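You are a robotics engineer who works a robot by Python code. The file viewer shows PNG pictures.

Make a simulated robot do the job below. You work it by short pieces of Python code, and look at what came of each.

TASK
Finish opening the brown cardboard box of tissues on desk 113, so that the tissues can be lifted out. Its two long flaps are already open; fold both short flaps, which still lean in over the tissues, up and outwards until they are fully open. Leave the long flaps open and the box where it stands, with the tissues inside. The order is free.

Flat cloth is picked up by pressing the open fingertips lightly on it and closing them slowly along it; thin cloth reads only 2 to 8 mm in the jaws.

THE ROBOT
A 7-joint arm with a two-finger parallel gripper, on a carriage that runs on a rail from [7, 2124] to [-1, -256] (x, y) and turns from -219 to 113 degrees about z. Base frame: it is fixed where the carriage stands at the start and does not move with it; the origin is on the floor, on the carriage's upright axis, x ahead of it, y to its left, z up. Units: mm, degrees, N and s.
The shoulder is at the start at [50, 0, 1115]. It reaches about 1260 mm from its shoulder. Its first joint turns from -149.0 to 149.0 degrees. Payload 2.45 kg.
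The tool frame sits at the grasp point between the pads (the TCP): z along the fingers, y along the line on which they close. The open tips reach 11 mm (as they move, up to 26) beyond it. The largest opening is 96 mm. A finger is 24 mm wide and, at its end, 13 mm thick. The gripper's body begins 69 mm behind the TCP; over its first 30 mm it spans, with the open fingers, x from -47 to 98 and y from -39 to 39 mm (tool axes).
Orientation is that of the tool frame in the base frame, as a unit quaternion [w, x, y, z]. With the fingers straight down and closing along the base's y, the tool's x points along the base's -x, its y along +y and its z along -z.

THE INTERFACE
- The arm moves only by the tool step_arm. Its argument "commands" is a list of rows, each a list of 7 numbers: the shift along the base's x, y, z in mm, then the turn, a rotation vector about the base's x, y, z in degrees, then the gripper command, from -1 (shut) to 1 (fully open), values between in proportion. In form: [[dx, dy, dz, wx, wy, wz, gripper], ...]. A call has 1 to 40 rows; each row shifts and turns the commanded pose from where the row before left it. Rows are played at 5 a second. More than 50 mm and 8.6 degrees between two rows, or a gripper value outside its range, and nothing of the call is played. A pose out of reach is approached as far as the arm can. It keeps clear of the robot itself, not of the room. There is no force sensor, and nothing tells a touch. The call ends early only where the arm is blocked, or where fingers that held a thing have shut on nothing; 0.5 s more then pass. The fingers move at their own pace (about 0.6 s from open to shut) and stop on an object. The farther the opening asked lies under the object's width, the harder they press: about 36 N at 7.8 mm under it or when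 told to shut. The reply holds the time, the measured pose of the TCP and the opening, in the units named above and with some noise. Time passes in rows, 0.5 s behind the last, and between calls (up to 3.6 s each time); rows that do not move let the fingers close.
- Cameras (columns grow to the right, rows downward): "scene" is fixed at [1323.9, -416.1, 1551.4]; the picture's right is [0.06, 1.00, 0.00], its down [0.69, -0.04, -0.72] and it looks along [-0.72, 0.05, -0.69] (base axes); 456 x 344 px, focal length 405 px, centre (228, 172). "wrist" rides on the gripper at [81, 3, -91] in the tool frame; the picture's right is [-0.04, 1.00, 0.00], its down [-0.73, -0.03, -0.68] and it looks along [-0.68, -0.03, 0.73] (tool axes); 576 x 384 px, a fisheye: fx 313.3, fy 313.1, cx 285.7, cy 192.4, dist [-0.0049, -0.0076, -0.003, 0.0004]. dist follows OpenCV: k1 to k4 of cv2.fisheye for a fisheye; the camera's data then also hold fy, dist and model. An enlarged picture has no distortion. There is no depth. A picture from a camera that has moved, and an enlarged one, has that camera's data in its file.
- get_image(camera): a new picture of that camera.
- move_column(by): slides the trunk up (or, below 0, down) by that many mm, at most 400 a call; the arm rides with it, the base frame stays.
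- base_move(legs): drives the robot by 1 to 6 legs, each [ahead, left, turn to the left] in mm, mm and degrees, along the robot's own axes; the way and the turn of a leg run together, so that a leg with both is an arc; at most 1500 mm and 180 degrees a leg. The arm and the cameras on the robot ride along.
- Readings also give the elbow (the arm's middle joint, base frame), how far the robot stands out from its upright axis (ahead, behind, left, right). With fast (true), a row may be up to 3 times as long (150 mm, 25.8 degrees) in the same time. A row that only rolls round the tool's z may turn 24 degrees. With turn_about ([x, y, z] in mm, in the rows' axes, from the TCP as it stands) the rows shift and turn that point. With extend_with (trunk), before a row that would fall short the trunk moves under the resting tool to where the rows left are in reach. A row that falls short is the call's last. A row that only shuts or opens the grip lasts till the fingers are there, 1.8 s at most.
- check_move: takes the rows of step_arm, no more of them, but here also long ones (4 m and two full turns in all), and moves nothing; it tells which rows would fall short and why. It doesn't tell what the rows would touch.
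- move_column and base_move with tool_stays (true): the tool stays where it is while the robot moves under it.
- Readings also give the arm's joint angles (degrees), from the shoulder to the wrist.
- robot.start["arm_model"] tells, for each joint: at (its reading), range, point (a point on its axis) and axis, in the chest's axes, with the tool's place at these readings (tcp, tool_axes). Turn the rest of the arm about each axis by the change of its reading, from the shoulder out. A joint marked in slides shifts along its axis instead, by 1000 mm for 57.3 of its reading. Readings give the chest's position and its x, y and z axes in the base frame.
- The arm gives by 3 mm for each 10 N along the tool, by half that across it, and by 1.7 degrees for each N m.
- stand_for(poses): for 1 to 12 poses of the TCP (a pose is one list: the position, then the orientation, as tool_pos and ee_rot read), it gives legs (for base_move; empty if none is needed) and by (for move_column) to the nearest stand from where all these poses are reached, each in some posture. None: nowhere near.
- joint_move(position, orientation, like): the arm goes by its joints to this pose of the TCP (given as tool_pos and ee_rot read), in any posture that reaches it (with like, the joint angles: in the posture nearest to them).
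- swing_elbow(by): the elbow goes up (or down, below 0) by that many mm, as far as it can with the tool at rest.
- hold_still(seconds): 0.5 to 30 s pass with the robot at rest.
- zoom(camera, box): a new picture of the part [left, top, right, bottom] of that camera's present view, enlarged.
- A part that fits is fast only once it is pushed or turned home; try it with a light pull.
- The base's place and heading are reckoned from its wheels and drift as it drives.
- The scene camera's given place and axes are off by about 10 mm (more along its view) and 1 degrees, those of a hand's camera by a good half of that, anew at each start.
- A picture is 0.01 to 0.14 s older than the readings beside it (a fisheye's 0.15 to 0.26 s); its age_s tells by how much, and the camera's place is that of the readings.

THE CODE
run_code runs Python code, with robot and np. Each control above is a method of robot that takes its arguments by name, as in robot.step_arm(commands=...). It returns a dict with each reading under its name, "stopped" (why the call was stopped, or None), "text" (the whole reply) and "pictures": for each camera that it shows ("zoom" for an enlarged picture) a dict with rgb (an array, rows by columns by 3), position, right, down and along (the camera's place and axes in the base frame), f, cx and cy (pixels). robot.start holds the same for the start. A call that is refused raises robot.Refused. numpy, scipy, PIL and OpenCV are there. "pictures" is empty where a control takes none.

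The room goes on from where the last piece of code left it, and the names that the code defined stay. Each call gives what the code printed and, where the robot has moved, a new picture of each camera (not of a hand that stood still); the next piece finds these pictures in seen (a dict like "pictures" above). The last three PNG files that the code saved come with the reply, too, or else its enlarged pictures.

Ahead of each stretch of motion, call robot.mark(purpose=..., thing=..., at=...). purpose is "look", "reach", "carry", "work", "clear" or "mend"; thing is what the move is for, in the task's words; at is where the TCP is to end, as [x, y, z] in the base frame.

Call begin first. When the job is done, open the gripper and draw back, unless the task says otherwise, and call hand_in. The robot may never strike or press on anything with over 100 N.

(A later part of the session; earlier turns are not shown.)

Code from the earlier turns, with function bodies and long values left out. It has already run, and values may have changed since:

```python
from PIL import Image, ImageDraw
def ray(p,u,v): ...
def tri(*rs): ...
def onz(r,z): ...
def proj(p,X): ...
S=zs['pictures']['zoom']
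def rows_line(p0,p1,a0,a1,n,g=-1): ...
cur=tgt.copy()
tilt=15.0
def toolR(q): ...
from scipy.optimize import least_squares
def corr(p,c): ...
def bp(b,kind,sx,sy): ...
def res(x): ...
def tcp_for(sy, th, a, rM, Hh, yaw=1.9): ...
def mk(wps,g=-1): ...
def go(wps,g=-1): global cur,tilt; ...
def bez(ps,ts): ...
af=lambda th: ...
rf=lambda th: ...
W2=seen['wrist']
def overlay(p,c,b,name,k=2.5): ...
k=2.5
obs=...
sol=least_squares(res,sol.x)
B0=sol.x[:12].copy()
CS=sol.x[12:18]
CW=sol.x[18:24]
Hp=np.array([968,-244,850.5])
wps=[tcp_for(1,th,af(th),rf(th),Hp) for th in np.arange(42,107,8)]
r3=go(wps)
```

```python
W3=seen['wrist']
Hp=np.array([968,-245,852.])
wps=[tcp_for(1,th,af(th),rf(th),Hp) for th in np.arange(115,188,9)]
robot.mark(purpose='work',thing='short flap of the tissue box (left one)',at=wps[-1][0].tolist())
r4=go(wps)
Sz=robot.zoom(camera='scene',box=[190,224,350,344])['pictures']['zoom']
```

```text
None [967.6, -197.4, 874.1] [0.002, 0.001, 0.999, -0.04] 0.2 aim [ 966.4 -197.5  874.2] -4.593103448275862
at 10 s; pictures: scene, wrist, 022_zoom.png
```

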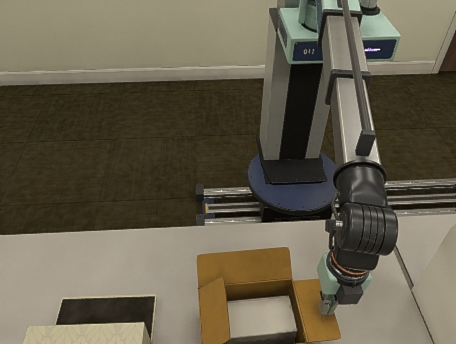

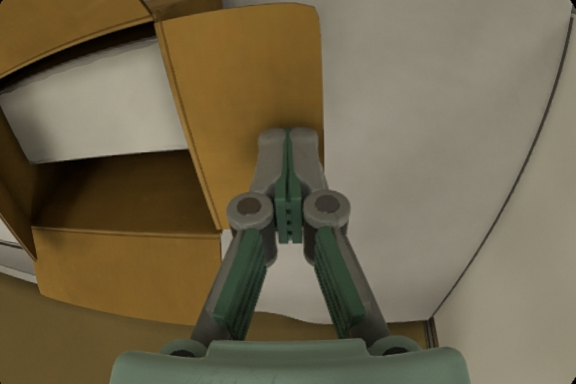

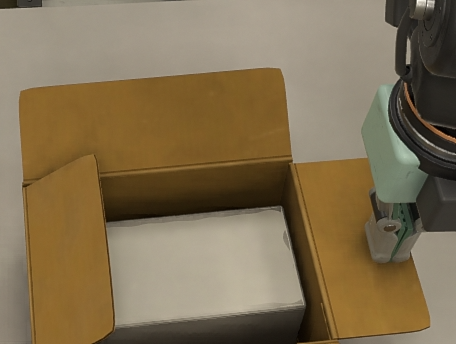

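```python
def flap_angle(p,c,sx,sy,u,v):
    best=[]
    for a in np.arange(20,260,0.5):
        b=B0.copy();b[8 if sy>0 else 9]=a
        best.append((float(np.linalg.norm(proj(corr(p,c),bp(b,'stip',sx,sy))[0]-[u,v])),a))
    return min(best)
print('angle now',flap_angle(Sz,CS,1,1,429,326),flap_angle(seen['wrist'],CW,-1,1,317,9))
wps=[tcp_for(1,th,af(th),rf(th),Hp) for th in (193,198,202)]
robot.mark(purpose='work',thing='short flap of the tissue box (left one)',at=wps[-1][0].tolist())
r5=go(wps)
Sz=robot.zoom(camera='scene',box=[190,224,350,344])['pictures']['zoom']
```

```text
angle now (1.325247140065059, np.float64(182.0)) (2.5095208898903683, np.float64(200.0))
None [966.3, -193.0, 868.9] [0.0, 0.0, 0.998, -0.069] 0.2 aim [ 966.4 -197.2  863.8] -8.0
at 11 s; pictures: scene, wrist, 025_zoom.png
```

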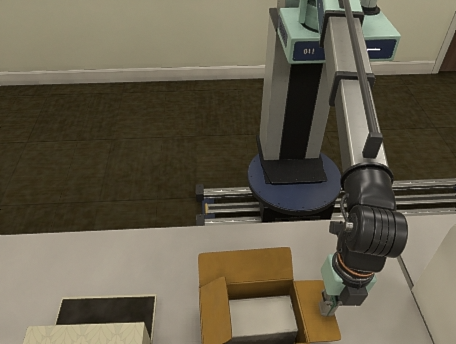

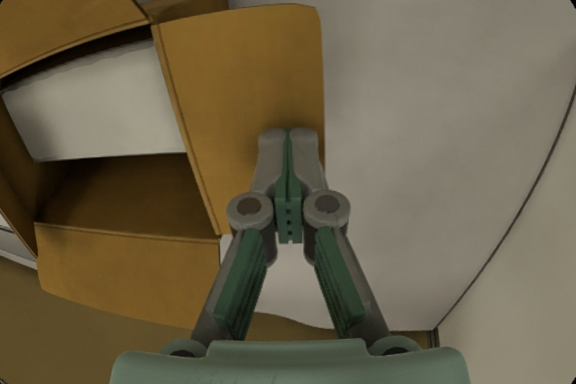

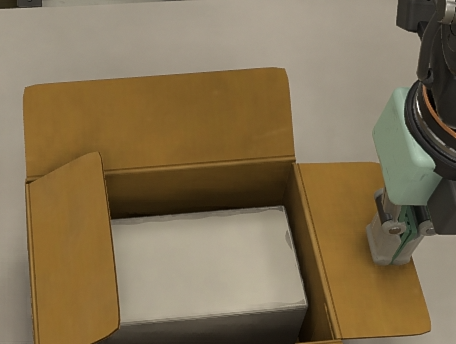

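```python
Hm=np.array([974,-431,851.])
p0,_=tcp_for(-1,38,30,51,Hm);pre=p0+[0,7,-2]
up=[(np.array([966.4,-197,871.]),-8),(np.array([966.4,-196,882.]),-8),(np.array([966.5,-196,900.]),-9),(np.array([966.7,-199,924.]),-11)]
ts=[.13,.26,.39,.52,.65,.77,.87,.95,1]
over=[(p,-11-19*min(1,t/.77)) for p,t in zip(bez([up[-1][0],[967,-210,985],pre+[0,55,70],pre],ts),ts)]
for w in up+over: print(w)
print(robot.check_move(commands=mk(up+over))['text'])
robot.mark(purpose='reach',thing='short flap of the tissue box (right one)',at=pre.tolist())
r6=go(up+over)
Sz=robot.zoom(camera='scene',box=[190,224,350,344])['pictures']['zoom']
```

```text
(array([ 966.4, -197. ,  871. ]), -8)
(array([ 966.4, -196. ,  882. ]), -8)
(array([ 966.5, -196. ,  900. ]), -9)
(array([ 966.7, -199. ,  924. ]), -11)
(array([ 967. , -207.3,  943.2]), -14.207792207792208)
(array([ 967.7, -222.7,  953.7]), -17.415584415584416)
(array([ 968.6, -243.3,  956.3]), -20.623376623376625)
(array([ 969.6, -267.6,  951.5]), -23.83116883116883)
(array([ 970.5, -293.8,  940.3]), -27.03896103896104)
(array([ 971.3, -318.3,  924.8]), -30)
(array([ 971.7, -338. ,  908.4]), -30)
(array([ 971.9, -352.8,  893.4]), -30)
(array([ 971.9, -361.3,  883.2]), -30)
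every row is in reach
None [971.4, -360.5, 882.9] [-0.002, 0.0, 0.965, -0.261] 0.2 aim [ 971.9 -361.3  883.2] -30
at 14 s; pictures: scene, wrist, 029_zoom.png
```

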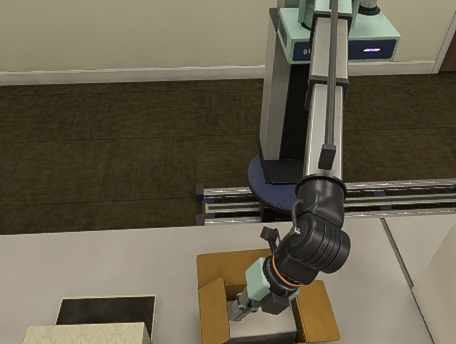

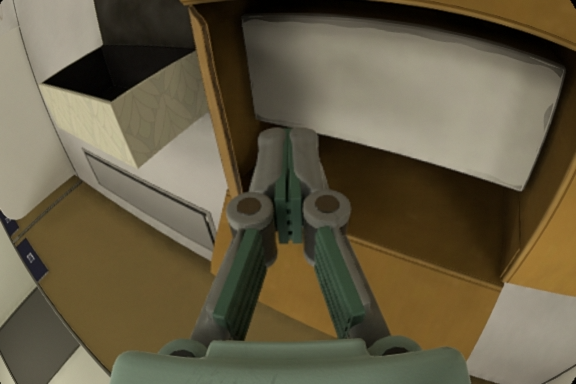

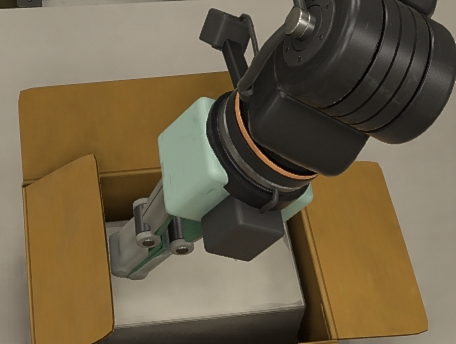

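```python
print('first flap',flap_angle(Sz,CS,1,1,427,330),flap_angle(Sz,CS,-1,1,379,164))
Hm=np.array([974,-430.5,851.])
wps=[tcp_for(-1,th,af(th),rf(th),Hm) for th in [41,48,56,64,73,82,91,100,109,118,127,136,145,154,163,171,177,180]]
print(robot.check_move(commands=mk(wps))['text'])
robot.mark(purpose='work',thing='short flap of the tissue box (right one)',at=wps[-1][0].tolist())
r7=go(wps)
Sz=robot.zoom(camera='scene',box=[140,186,350,344])['pictures']['zoom']
```

```text
first flap (1.76029323537587, np.float64(187.0)) (3.46624690606653, np.float64(185.0))
every row is in reach
None [977.4, -476.4, 879.3] [0.002, 0.0, 1.0, 0.024] 0.2 aim [ 975.5 -476.9  878.9] 2.7586206896551744
at 18 s; pictures: scene, wrist, 033_zoom.png
```

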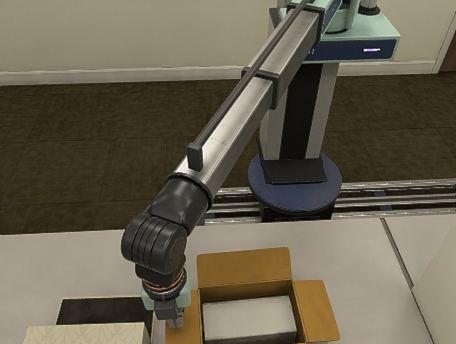

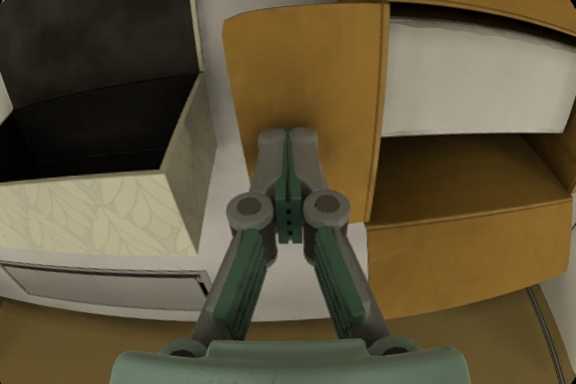

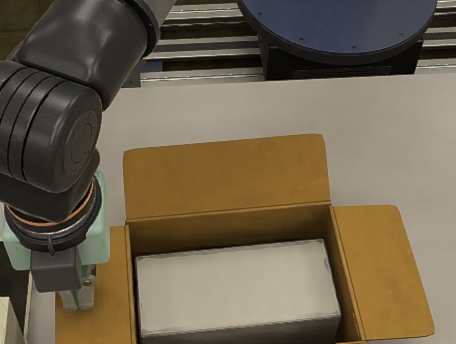

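```python
print('second flap',flap_angle(seen['wrist'],CW,-1,-1,225,21))
end=np.array([860,-440,1050.])
ts=[.05,.14,.26,.4,.55,.7,.86,1]
gs=[-1,-1,-1,1,1,1,1,1]
wps=[(p,tilt*(1-t),g) for p,t,g in zip(bez([cur,cur+[0,0,125],end],ts),ts,gs)]
robot.mark(purpose='clear',thing='box of tissues',at=end.tolist())
r8=go(wps)
Sz=robot.zoom(camera='scene',box=[150,194,350,344])['pictures']['zoom']
Wz=robot.zoom(camera='wrist',box=[210,10,510,310])['pictures']['zoom']
```

```text
second flap (9.978288408159898, np.float64(176.0))
None [858.0, -439.1, 1050.7] [0.002, 0.0, 1.0, -0.001] 95.8 aim [ 860. -440. 1050.] 0.0
at 20 s; pictures: scene, wrist, 036_zoom.png, 037_zoom.png
```

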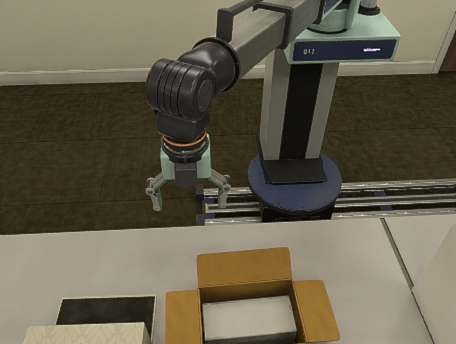

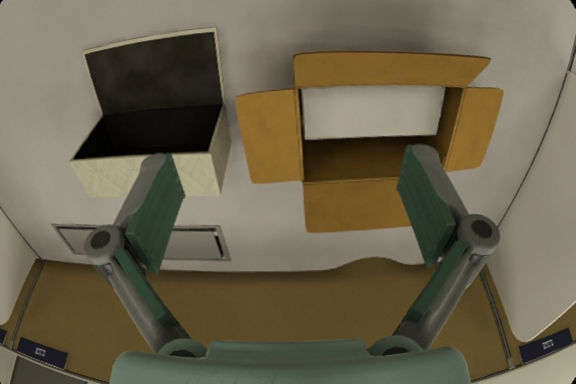

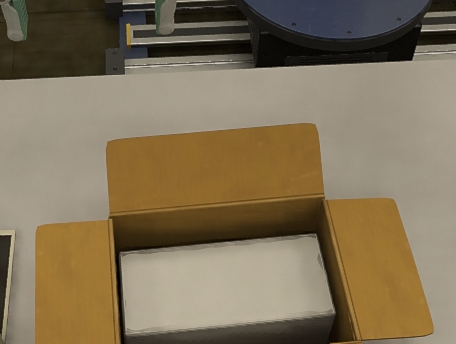

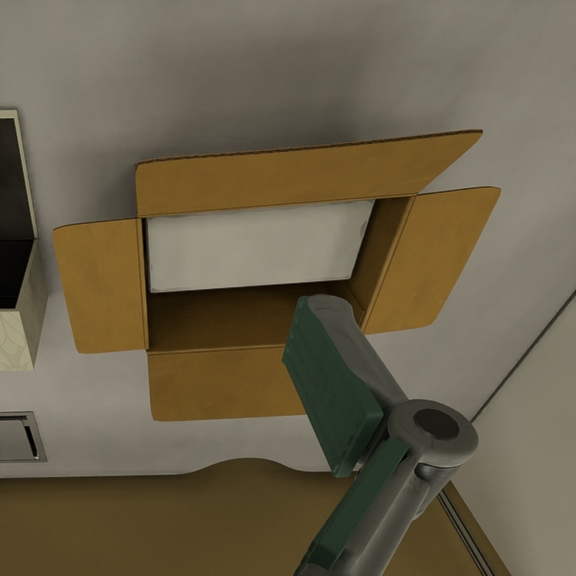

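```python
print('-y',flap_angle(Sz,CS,-1,-1,37,228),flap_angle(Wz,CW,-1,-1,54,230),flap_angle(Wz,CW,1,-1,77,352))
print('+y',flap_angle(Sz,CS,-1,1,394,200),flap_angle(Wz,CW,-1,1,500,189),flap_angle(Wz,CW,1,1,431,324))
S9=robot.zoom(camera='scene',box=[170,224,330,344])['pictures']['zoom']
Image.fromarray(np.hstack([S['rgb'],S9['rgb'],(S['rgb']//2+S9['rgb']//2)])).save('cmp.png')
Image.fromarray(robot.zoom(camera='wrist',box=[10,325,80,380])['pictures']['zoom']['rgb']).rotate(180).save('sign.png')
```

```text
-y (3.2552866240145617, np.float64(180.5)) (6.795097344530846, np.float64(183.0)) (6.716871477160547, np.float64(182.0))
+y (2.4620191030875516, np.float64(185.5)) (9.478268050781374, np.float64(185.5)) (6.737461748052317, np.float64(187.0))
at 20 s; pictures: cmp.png, sign.png
```

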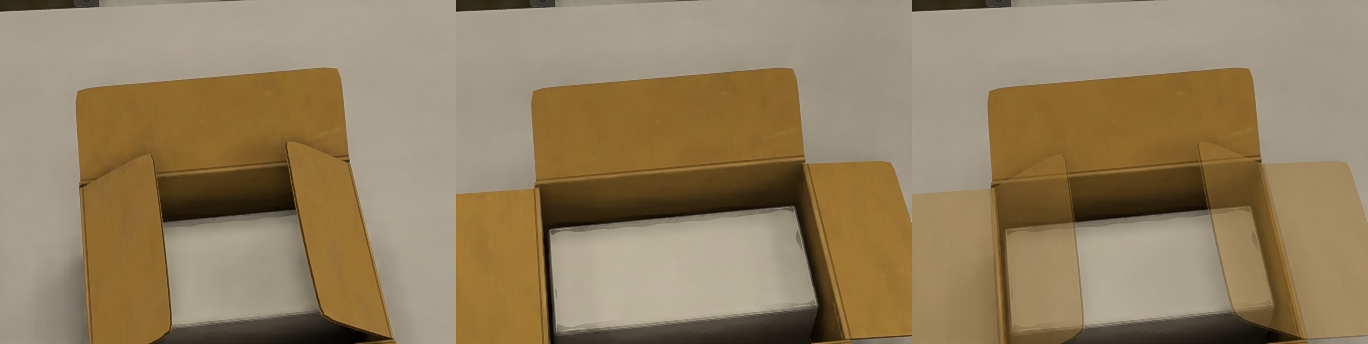

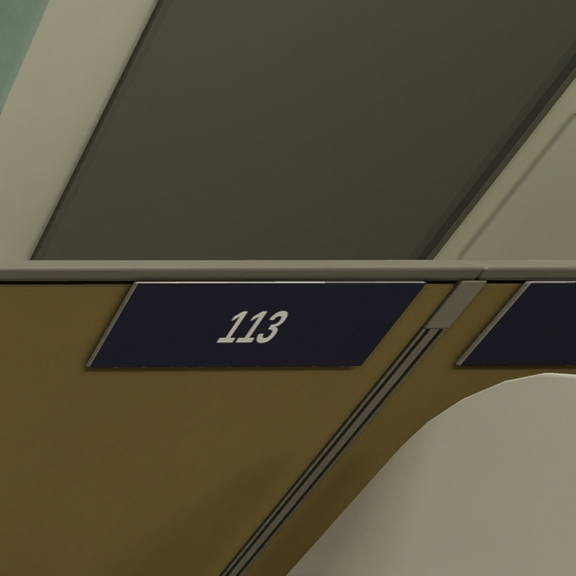

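Request:
hand_in()

```text
Handed in.
```

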